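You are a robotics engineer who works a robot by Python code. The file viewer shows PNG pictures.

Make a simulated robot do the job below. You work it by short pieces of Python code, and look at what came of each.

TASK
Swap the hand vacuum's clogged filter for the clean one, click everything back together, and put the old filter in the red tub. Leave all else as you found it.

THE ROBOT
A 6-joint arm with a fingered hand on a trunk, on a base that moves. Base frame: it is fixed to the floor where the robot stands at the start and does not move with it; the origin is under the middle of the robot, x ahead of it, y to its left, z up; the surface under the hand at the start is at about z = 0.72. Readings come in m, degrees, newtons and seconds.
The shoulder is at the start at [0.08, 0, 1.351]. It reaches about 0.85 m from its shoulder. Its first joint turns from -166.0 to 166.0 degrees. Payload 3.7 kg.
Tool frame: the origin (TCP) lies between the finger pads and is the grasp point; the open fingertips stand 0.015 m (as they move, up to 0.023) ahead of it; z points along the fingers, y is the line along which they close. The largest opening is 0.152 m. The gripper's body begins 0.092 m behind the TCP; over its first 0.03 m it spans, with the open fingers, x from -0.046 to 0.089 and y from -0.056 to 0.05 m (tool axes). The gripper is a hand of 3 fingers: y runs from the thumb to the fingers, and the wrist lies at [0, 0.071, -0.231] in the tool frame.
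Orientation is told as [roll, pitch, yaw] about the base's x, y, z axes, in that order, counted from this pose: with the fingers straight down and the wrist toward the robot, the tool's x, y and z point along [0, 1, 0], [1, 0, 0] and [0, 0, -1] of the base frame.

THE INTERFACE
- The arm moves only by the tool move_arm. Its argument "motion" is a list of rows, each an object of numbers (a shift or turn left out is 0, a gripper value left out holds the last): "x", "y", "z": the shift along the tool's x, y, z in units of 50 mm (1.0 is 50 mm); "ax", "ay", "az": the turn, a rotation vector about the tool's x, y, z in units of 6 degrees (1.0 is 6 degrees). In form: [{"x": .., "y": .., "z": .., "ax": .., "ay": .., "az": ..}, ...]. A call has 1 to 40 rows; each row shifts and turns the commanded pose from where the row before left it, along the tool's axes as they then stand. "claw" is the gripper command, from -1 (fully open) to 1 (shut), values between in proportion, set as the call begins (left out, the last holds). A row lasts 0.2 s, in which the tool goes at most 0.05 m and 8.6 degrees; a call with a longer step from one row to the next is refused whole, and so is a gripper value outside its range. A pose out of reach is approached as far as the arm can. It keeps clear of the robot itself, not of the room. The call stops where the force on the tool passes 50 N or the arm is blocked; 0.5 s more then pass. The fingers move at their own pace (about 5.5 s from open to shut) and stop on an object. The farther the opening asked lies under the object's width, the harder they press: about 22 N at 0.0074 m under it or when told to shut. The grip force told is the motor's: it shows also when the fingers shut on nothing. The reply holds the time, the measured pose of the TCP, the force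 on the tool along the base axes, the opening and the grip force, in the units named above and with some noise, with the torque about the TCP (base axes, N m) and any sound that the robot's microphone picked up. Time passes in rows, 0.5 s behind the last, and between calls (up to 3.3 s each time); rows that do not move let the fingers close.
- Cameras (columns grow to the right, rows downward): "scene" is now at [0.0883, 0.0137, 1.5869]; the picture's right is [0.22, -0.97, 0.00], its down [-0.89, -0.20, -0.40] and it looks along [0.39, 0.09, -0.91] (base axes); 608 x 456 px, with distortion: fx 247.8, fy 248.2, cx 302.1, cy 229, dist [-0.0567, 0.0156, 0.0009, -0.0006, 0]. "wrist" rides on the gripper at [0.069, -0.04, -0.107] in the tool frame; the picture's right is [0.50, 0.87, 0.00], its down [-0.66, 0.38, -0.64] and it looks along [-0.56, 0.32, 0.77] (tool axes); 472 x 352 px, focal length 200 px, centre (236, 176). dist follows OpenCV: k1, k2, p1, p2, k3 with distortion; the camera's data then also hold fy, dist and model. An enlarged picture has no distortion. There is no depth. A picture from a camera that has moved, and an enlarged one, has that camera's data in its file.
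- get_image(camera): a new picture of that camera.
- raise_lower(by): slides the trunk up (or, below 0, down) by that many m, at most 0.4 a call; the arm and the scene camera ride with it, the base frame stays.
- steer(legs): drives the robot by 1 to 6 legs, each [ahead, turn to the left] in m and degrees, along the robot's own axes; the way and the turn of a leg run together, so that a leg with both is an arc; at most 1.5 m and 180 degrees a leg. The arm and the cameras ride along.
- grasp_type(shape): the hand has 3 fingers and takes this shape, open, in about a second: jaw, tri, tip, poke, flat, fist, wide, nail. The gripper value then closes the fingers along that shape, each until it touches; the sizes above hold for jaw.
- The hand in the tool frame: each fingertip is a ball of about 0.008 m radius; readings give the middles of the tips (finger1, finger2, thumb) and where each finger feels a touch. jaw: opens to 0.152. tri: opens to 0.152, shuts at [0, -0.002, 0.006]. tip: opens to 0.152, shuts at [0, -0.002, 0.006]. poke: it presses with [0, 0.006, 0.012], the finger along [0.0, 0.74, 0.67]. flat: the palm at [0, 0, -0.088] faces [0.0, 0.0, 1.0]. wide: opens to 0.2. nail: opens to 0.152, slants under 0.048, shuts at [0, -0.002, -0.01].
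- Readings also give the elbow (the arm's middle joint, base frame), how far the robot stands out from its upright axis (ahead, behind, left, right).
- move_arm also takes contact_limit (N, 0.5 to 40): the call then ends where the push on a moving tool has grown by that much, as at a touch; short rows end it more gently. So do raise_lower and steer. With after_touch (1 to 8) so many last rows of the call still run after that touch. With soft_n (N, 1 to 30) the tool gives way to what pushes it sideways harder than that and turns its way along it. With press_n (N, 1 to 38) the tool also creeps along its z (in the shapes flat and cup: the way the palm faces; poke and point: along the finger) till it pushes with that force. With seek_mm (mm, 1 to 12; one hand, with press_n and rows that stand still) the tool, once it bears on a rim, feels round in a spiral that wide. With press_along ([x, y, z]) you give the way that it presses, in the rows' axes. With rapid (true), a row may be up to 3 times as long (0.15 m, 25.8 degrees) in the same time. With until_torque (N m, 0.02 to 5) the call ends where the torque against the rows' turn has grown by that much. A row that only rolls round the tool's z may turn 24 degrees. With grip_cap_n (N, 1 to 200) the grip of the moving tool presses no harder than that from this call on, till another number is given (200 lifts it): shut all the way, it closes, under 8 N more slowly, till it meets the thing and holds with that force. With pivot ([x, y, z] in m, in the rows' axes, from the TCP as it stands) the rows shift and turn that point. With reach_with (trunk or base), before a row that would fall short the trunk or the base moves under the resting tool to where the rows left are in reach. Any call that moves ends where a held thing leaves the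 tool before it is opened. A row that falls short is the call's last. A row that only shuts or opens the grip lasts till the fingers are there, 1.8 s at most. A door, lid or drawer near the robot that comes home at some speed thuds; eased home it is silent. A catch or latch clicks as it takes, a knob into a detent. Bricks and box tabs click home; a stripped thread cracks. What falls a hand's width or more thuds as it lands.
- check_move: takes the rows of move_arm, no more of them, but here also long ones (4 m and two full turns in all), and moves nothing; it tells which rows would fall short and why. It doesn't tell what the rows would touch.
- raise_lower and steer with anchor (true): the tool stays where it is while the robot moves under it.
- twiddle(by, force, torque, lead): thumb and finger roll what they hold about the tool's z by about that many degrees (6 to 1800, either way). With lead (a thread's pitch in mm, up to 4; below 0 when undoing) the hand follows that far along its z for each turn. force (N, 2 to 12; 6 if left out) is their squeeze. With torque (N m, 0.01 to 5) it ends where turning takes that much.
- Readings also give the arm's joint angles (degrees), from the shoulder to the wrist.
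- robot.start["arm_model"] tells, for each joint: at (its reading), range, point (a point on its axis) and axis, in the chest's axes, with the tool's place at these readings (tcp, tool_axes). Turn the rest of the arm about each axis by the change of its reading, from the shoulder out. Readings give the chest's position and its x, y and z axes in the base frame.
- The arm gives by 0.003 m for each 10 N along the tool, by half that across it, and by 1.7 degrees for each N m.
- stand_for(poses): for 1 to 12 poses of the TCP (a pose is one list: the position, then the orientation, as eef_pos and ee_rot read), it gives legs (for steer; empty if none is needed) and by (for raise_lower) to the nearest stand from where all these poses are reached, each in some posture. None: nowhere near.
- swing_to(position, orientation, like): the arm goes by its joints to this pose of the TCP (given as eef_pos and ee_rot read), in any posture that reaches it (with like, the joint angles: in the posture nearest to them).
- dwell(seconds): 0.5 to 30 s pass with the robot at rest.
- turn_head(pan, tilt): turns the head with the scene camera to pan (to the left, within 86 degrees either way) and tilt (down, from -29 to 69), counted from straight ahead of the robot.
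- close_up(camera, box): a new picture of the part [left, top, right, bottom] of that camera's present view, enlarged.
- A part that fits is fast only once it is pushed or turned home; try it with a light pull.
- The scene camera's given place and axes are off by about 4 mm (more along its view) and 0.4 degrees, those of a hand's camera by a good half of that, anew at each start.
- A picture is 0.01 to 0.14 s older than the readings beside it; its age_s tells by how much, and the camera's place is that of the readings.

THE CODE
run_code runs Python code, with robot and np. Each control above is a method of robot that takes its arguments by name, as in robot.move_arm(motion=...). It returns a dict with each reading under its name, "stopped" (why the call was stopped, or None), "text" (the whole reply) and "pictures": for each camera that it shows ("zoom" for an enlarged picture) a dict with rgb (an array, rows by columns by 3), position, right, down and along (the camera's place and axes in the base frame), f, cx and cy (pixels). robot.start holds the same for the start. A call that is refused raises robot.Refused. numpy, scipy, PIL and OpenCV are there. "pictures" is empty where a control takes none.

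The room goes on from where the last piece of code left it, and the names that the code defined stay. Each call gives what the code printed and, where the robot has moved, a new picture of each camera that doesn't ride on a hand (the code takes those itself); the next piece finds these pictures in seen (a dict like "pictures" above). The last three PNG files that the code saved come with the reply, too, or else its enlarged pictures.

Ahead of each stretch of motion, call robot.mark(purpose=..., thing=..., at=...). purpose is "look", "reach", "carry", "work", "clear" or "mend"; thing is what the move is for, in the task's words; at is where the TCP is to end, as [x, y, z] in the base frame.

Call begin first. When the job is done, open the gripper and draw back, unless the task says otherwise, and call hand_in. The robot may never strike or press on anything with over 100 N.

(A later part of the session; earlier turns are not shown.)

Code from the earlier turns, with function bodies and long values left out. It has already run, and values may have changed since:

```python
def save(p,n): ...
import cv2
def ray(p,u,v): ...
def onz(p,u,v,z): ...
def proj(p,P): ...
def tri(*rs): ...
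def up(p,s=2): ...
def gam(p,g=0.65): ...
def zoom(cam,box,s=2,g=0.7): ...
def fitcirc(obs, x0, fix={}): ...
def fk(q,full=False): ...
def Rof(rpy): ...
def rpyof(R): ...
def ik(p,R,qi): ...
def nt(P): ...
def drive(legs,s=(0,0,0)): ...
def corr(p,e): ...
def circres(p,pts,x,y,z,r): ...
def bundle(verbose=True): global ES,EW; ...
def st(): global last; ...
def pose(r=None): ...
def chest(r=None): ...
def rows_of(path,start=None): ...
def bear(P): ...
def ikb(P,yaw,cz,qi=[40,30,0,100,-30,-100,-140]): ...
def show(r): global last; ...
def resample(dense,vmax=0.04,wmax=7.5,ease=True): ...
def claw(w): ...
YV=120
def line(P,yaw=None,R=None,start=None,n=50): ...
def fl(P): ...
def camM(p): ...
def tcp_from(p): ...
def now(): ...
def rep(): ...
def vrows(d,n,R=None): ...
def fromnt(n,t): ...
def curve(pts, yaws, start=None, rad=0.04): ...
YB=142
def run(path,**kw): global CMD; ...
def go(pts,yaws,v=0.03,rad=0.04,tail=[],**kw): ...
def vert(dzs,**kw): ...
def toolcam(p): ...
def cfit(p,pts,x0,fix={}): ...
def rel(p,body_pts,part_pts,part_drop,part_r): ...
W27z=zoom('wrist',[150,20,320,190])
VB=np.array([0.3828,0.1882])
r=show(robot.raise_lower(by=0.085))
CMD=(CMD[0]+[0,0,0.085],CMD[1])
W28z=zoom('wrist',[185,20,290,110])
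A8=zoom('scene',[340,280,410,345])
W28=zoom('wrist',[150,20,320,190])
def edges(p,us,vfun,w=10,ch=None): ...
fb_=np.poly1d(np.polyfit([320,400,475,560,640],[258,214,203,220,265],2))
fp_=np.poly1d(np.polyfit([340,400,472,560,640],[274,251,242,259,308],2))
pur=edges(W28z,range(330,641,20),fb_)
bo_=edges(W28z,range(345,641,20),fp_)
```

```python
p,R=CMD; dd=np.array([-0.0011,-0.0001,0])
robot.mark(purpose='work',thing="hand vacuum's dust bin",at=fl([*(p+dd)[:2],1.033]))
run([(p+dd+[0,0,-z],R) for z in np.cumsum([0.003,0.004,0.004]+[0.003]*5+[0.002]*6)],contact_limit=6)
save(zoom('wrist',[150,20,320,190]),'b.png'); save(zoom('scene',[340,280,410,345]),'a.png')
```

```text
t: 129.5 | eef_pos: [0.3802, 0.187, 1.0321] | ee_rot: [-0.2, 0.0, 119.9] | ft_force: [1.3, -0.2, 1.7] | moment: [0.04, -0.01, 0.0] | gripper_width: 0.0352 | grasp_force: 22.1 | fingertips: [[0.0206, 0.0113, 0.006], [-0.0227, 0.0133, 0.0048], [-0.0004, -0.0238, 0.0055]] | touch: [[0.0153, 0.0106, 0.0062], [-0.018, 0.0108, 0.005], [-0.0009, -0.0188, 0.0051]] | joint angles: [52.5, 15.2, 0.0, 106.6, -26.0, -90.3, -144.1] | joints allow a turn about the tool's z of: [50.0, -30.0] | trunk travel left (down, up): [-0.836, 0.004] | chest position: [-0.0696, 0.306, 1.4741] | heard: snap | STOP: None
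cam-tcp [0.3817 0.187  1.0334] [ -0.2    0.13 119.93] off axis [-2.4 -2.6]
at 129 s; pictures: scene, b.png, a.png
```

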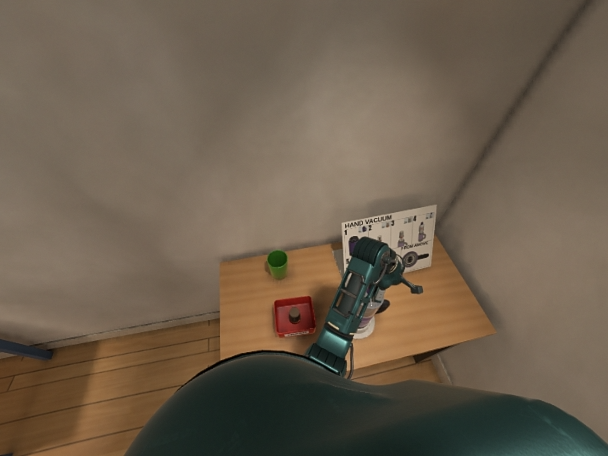

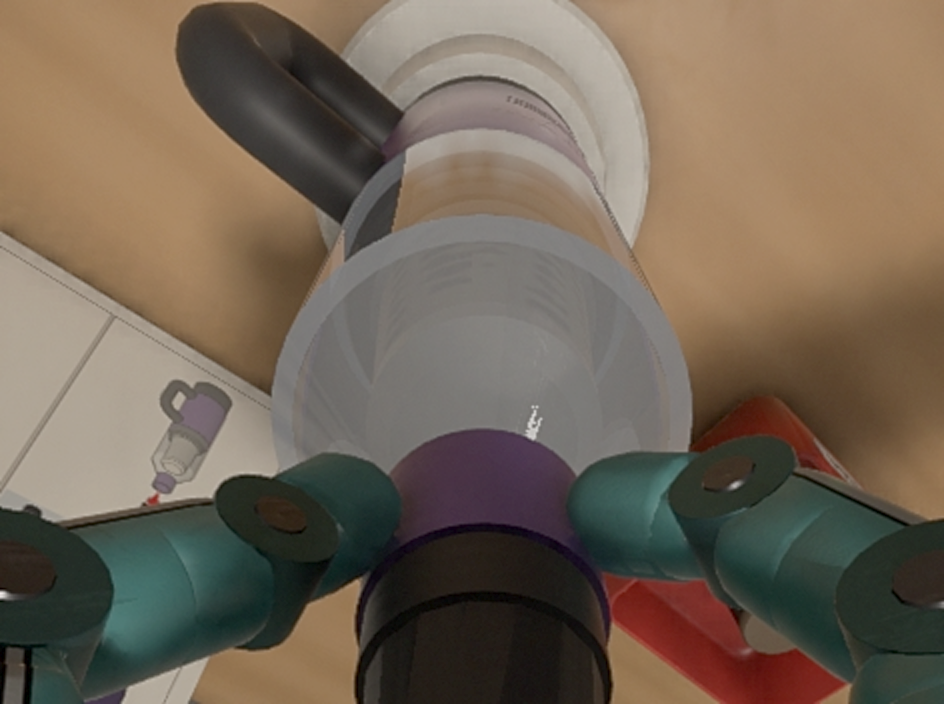

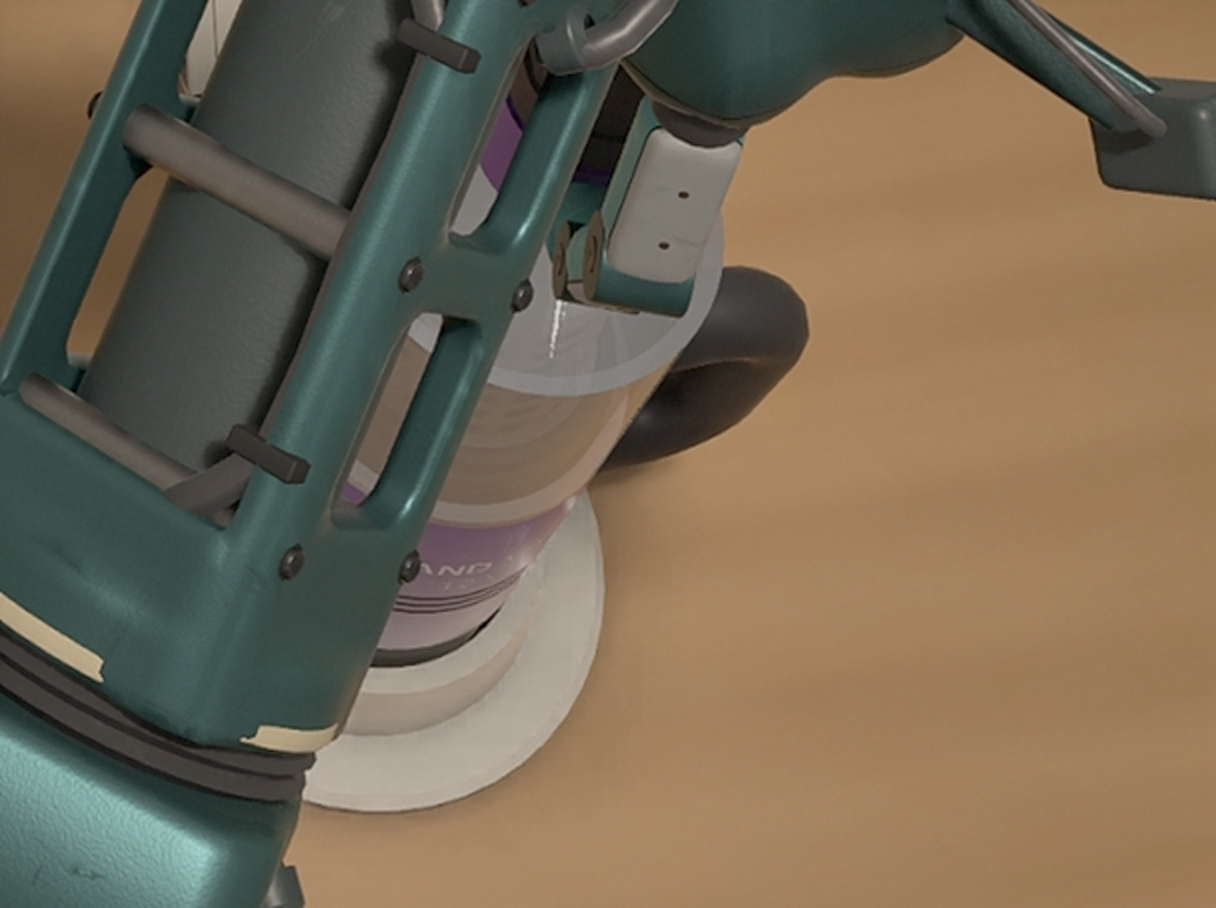

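```python
vert([0.0007,0.0006,0.0005,0.0004,0,0],contact_limit=5)
save(zoom('scene',[340,280,410,345]),'a.png')
```

```text
t: 131.2 | eef_pos: [0.3803, 0.1869, 1.0324] | ee_rot: [-0.1, 0.0, 119.9] | ft_force: [1.3, 1.1, -1.6] | mean force: [1.14, 0.31, -1.2] | moment: [-0.03, -0.01, 0.01] | gripper_width: 0.035 | grasp_force: 21.8 | fingertips: [[0.0206, 0.0113, 0.006], [-0.0227, 0.0133, 0.0048], [0.0003, -0.0249, 0.0059]] | touch: [[0.0163, 0.0109, 0.0052], [-0.0179, 0.0109, 0.0054], [-0.0007, -0.0189, 0.0045]] | joint angles: [52.5, 15.3, 0.0, 106.6, -26.1, -90.4, -144.2] | joints allow a turn about the tool's z of: [50.0, -30.0] | trunk travel left (down, up): [-0.836, 0.004] | chest position: [-0.0693, 0.3059, 1.474] | STOP: None
cam-tcp [0.3817 0.187  1.0336] [ -0.09   0.09 119.93] off axis [-2.4 -2.6]
at 131 s; pictures: scene, a.png
```

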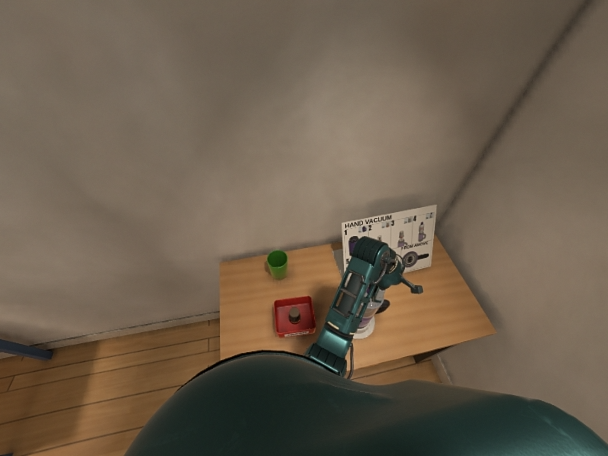

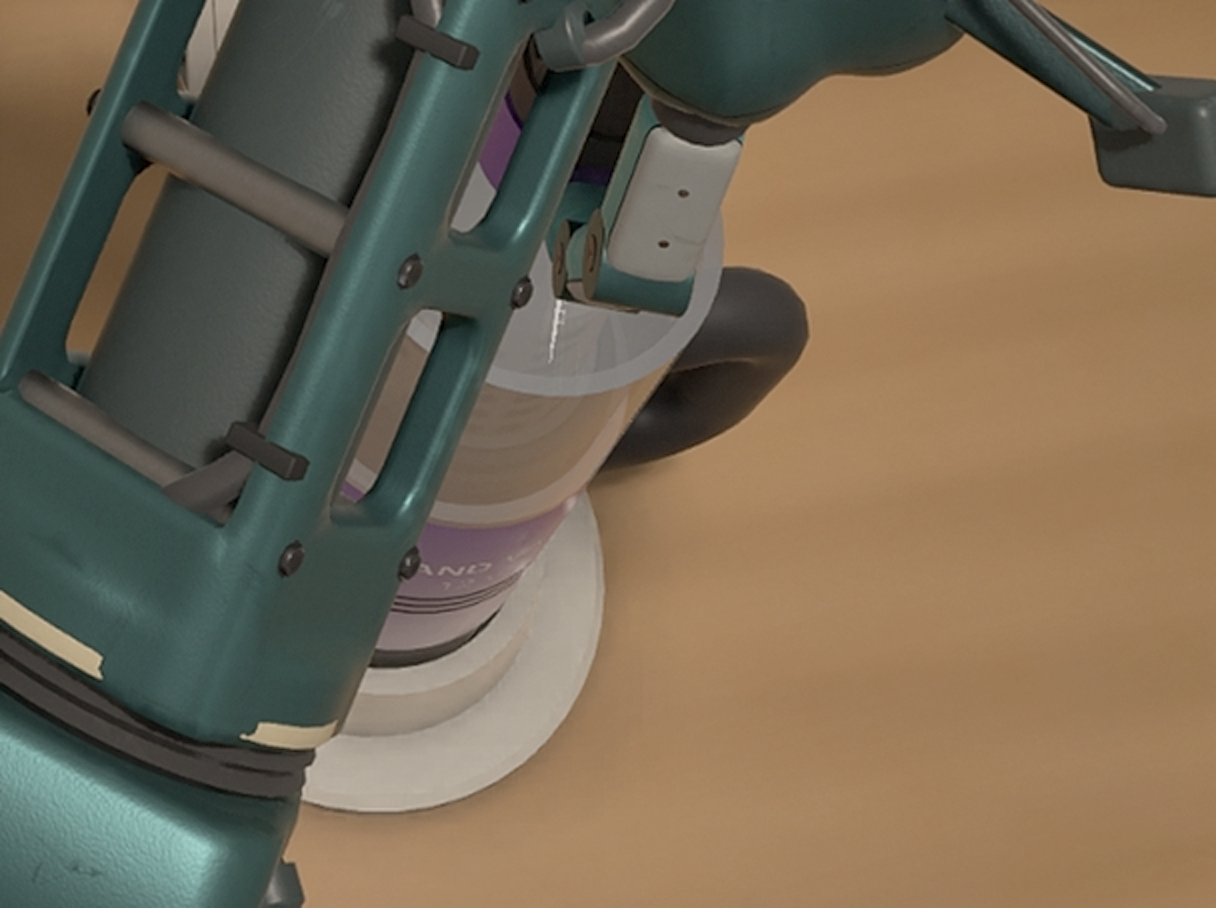

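```python
vert([0.0007,0.0006,0.0004,0,0],contact_limit=3.5)
save(zoom('scene',[340,280,410,345]),'a.png')
```

```text
t: 132.7 | eef_pos: [0.3804, 0.185, 1.0323] | ee_rot: [-0.1, -0.1, 119.9] | ft_force: [0.3, 0.9, -3.7] | mean force: [0.25, 0.59, -4.18] | moment: [0.02, 0.0, 0.01] | gripper_width: 0.0349 | grasp_force: 22.0 | fingertips: [[0.0206, 0.0113, 0.006], [-0.0227, 0.0133, 0.0048], [0.0003, -0.0249, 0.0059]] | touch: [[0.0158, 0.0103, 0.0056], [-0.0185, 0.0105, 0.0049], [0.0, -0.0183, 0.0065]] | joint angles: [52.6, 15.4, 0.0, 106.5, -26.0, -90.4, -144.3] | joints allow a turn about the tool's z of: [50.0, -30.0] | trunk travel left (down, up): [-0.836, 0.004] | chest position: [-0.0692, 0.3058, 1.474] | STOP: None
cam-tcp [0.3827 0.1864 1.0337] [ -0.1   -0.06 119.87] off axis [-1.4 -3.2]
at 133 s; pictures: scene, a.png
```

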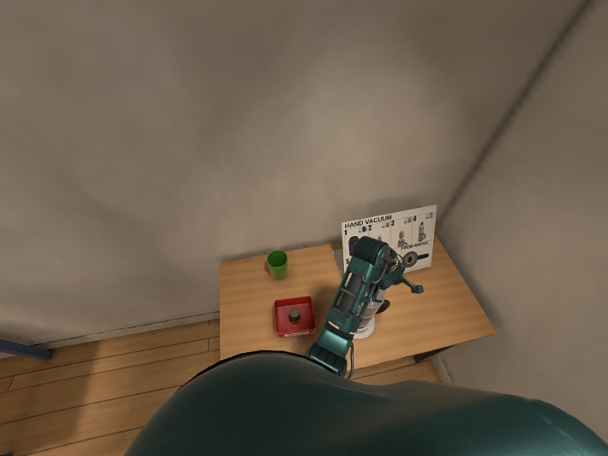

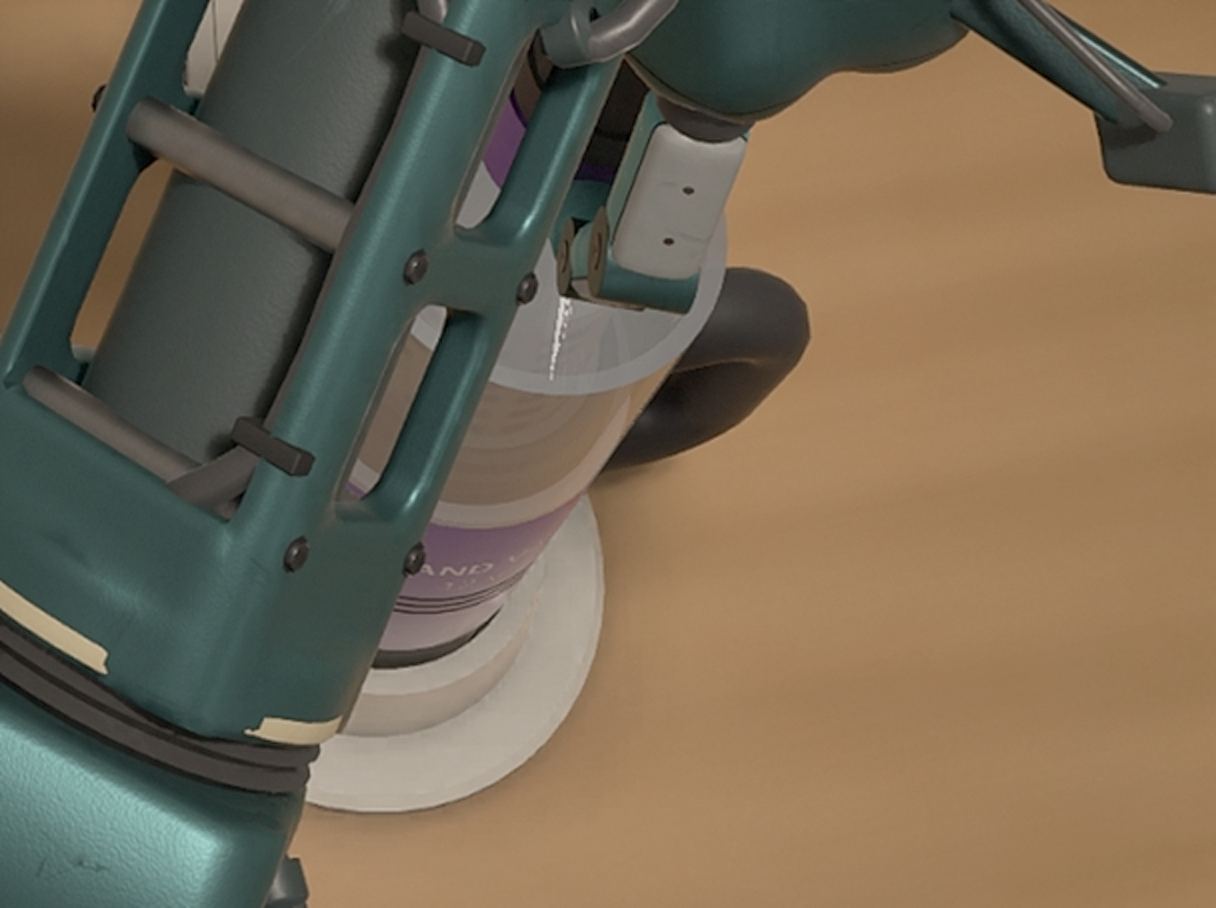

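```python
robot.mark(purpose='clear',thing="hand vacuum",at=[0.42,0.40,1.15])
show(robot.move_arm(motion=[{}],claw=claw(0.085)))
go([[*CMD[0][:2],1.16],[0.42,0.40,1.15]],[YV,147],v=0.028,rad=[(0.025,0.04)],claw=-1)
save(zoom('scene',[325,262,405,342]),'a.png'); save(gam(up(robot.get_image(camera='wrist')['pictures']['wrist'],2),.7),'b.png')
```

```text
t: 134.2 | eef_pos: [0.3798, 0.1863, 1.0338] | ee_rot: [-0.2, 0.0, 119.9] | ft_force: [0.6, -0.2, 0.0] | mean force: [0.36, 0.41, -1.07] | moment: [-0.02, -0.02, 0.03] | gripper_width: 0.0844 | grasp_force: 0.0 | fingertips: [[0.0436, 0.0249, 0.0063], [-0.0446, 0.0252, 0.0061], [-0.0005, -0.0505, 0.0065]] | joint angles: [52.5, 15.4, 0.0, 106.6, -26.1, -90.5, -144.3] | joints allow a turn about the tool's z of: [50.0, -30.0] | trunk travel left (down, up): [-0.836, 0.004] | chest position: [-0.0699, 0.3058, 1.4741] | STOP: None
t: 137.4 | eef_pos: [0.4186, 0.3958, 1.15] | ee_rot: [0.1, 0.0, 146.7] | ft_force: [-0.2, 0.2, -0.8] | moment: [-0.02, 0.0, 0.01] | gripper_width: 0.1513 | grasp_force: 0.0 | fingertips: [[0.0725, 0.0417, 0.0063], [-0.0726, 0.0421, 0.0062], [-0.0009, -0.0841, 0.0057]] | joint angles: [23.0, 28.1, 0.0, 115.7, -29.7, -110.7, -153.0] | joints allow a turn about the tool's z of: [10.0, -20.0] | trunk travel left (down, up): [-0.836, 0.004] | chest position: [-0.0698, 0.306, 1.4741] | STOP: None
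cam-tcp [0.4206 0.3982 1.1513] [  0.07   0.07 146.75] off axis [ 36.5 208.6]
at 137 s; pictures: scene, a.png, b.png
```

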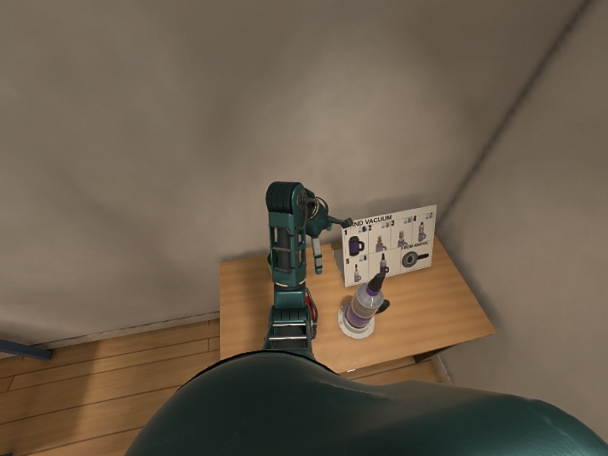

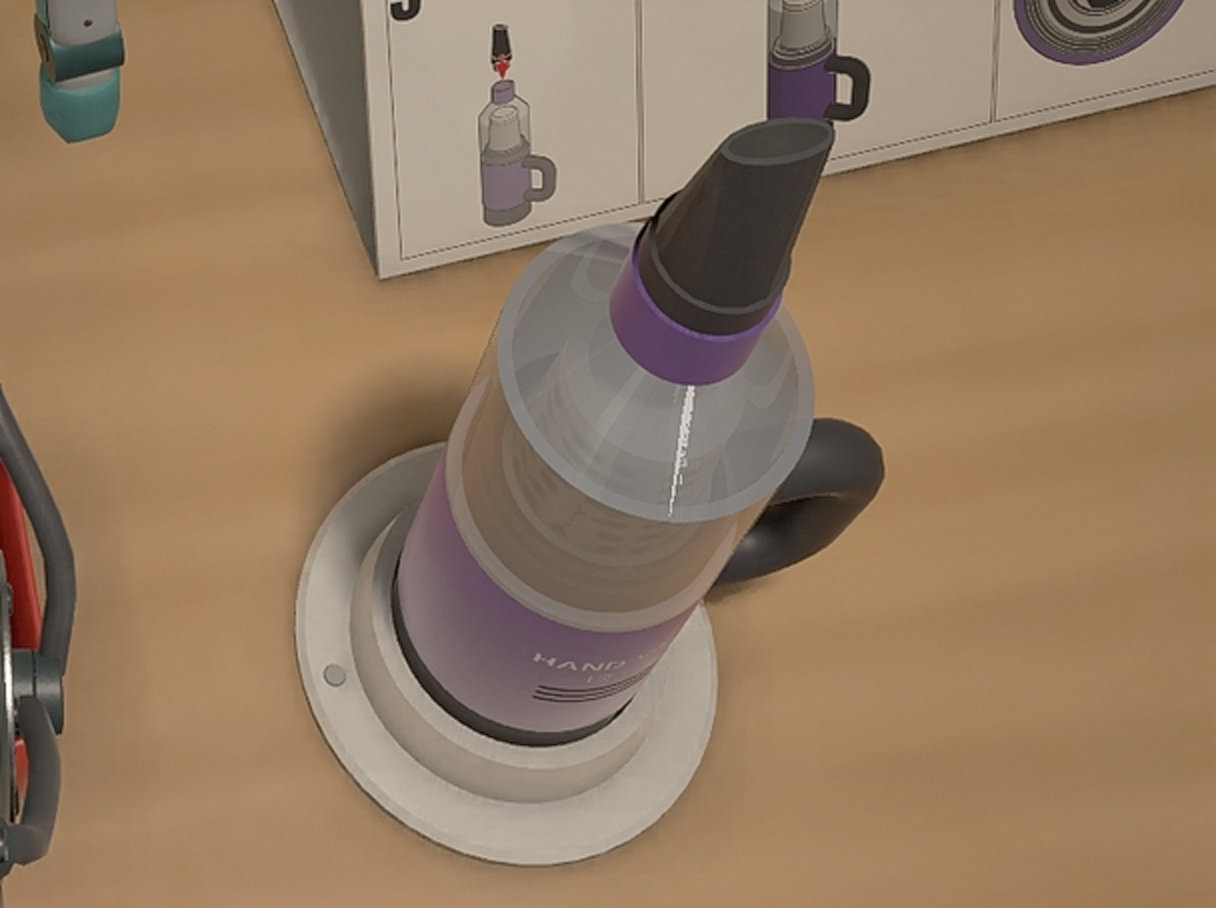

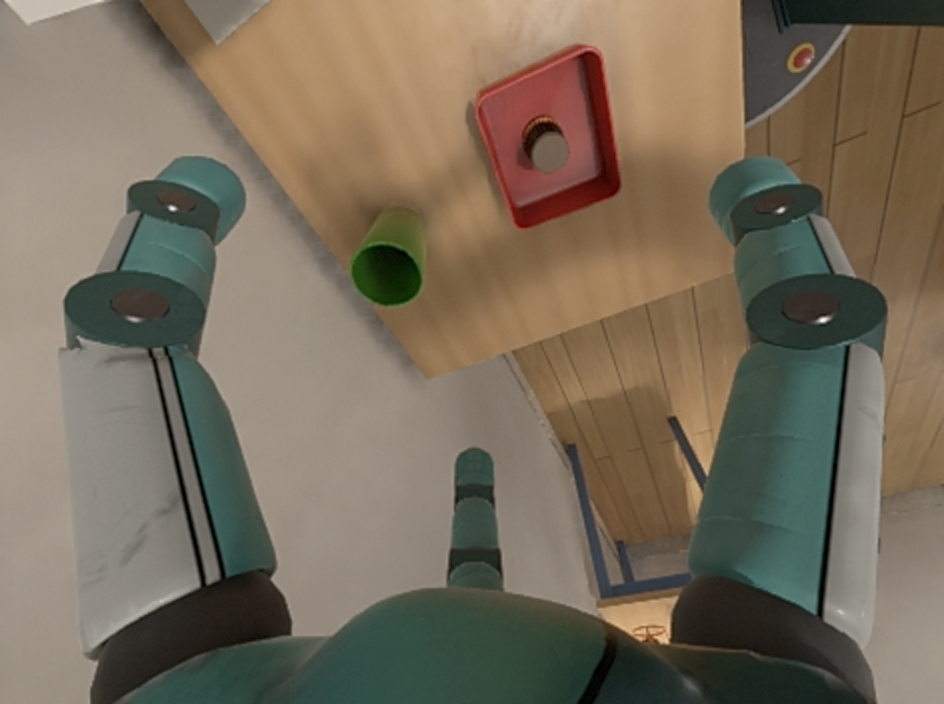

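Request:
hand_in()

```text
Handed in.
```

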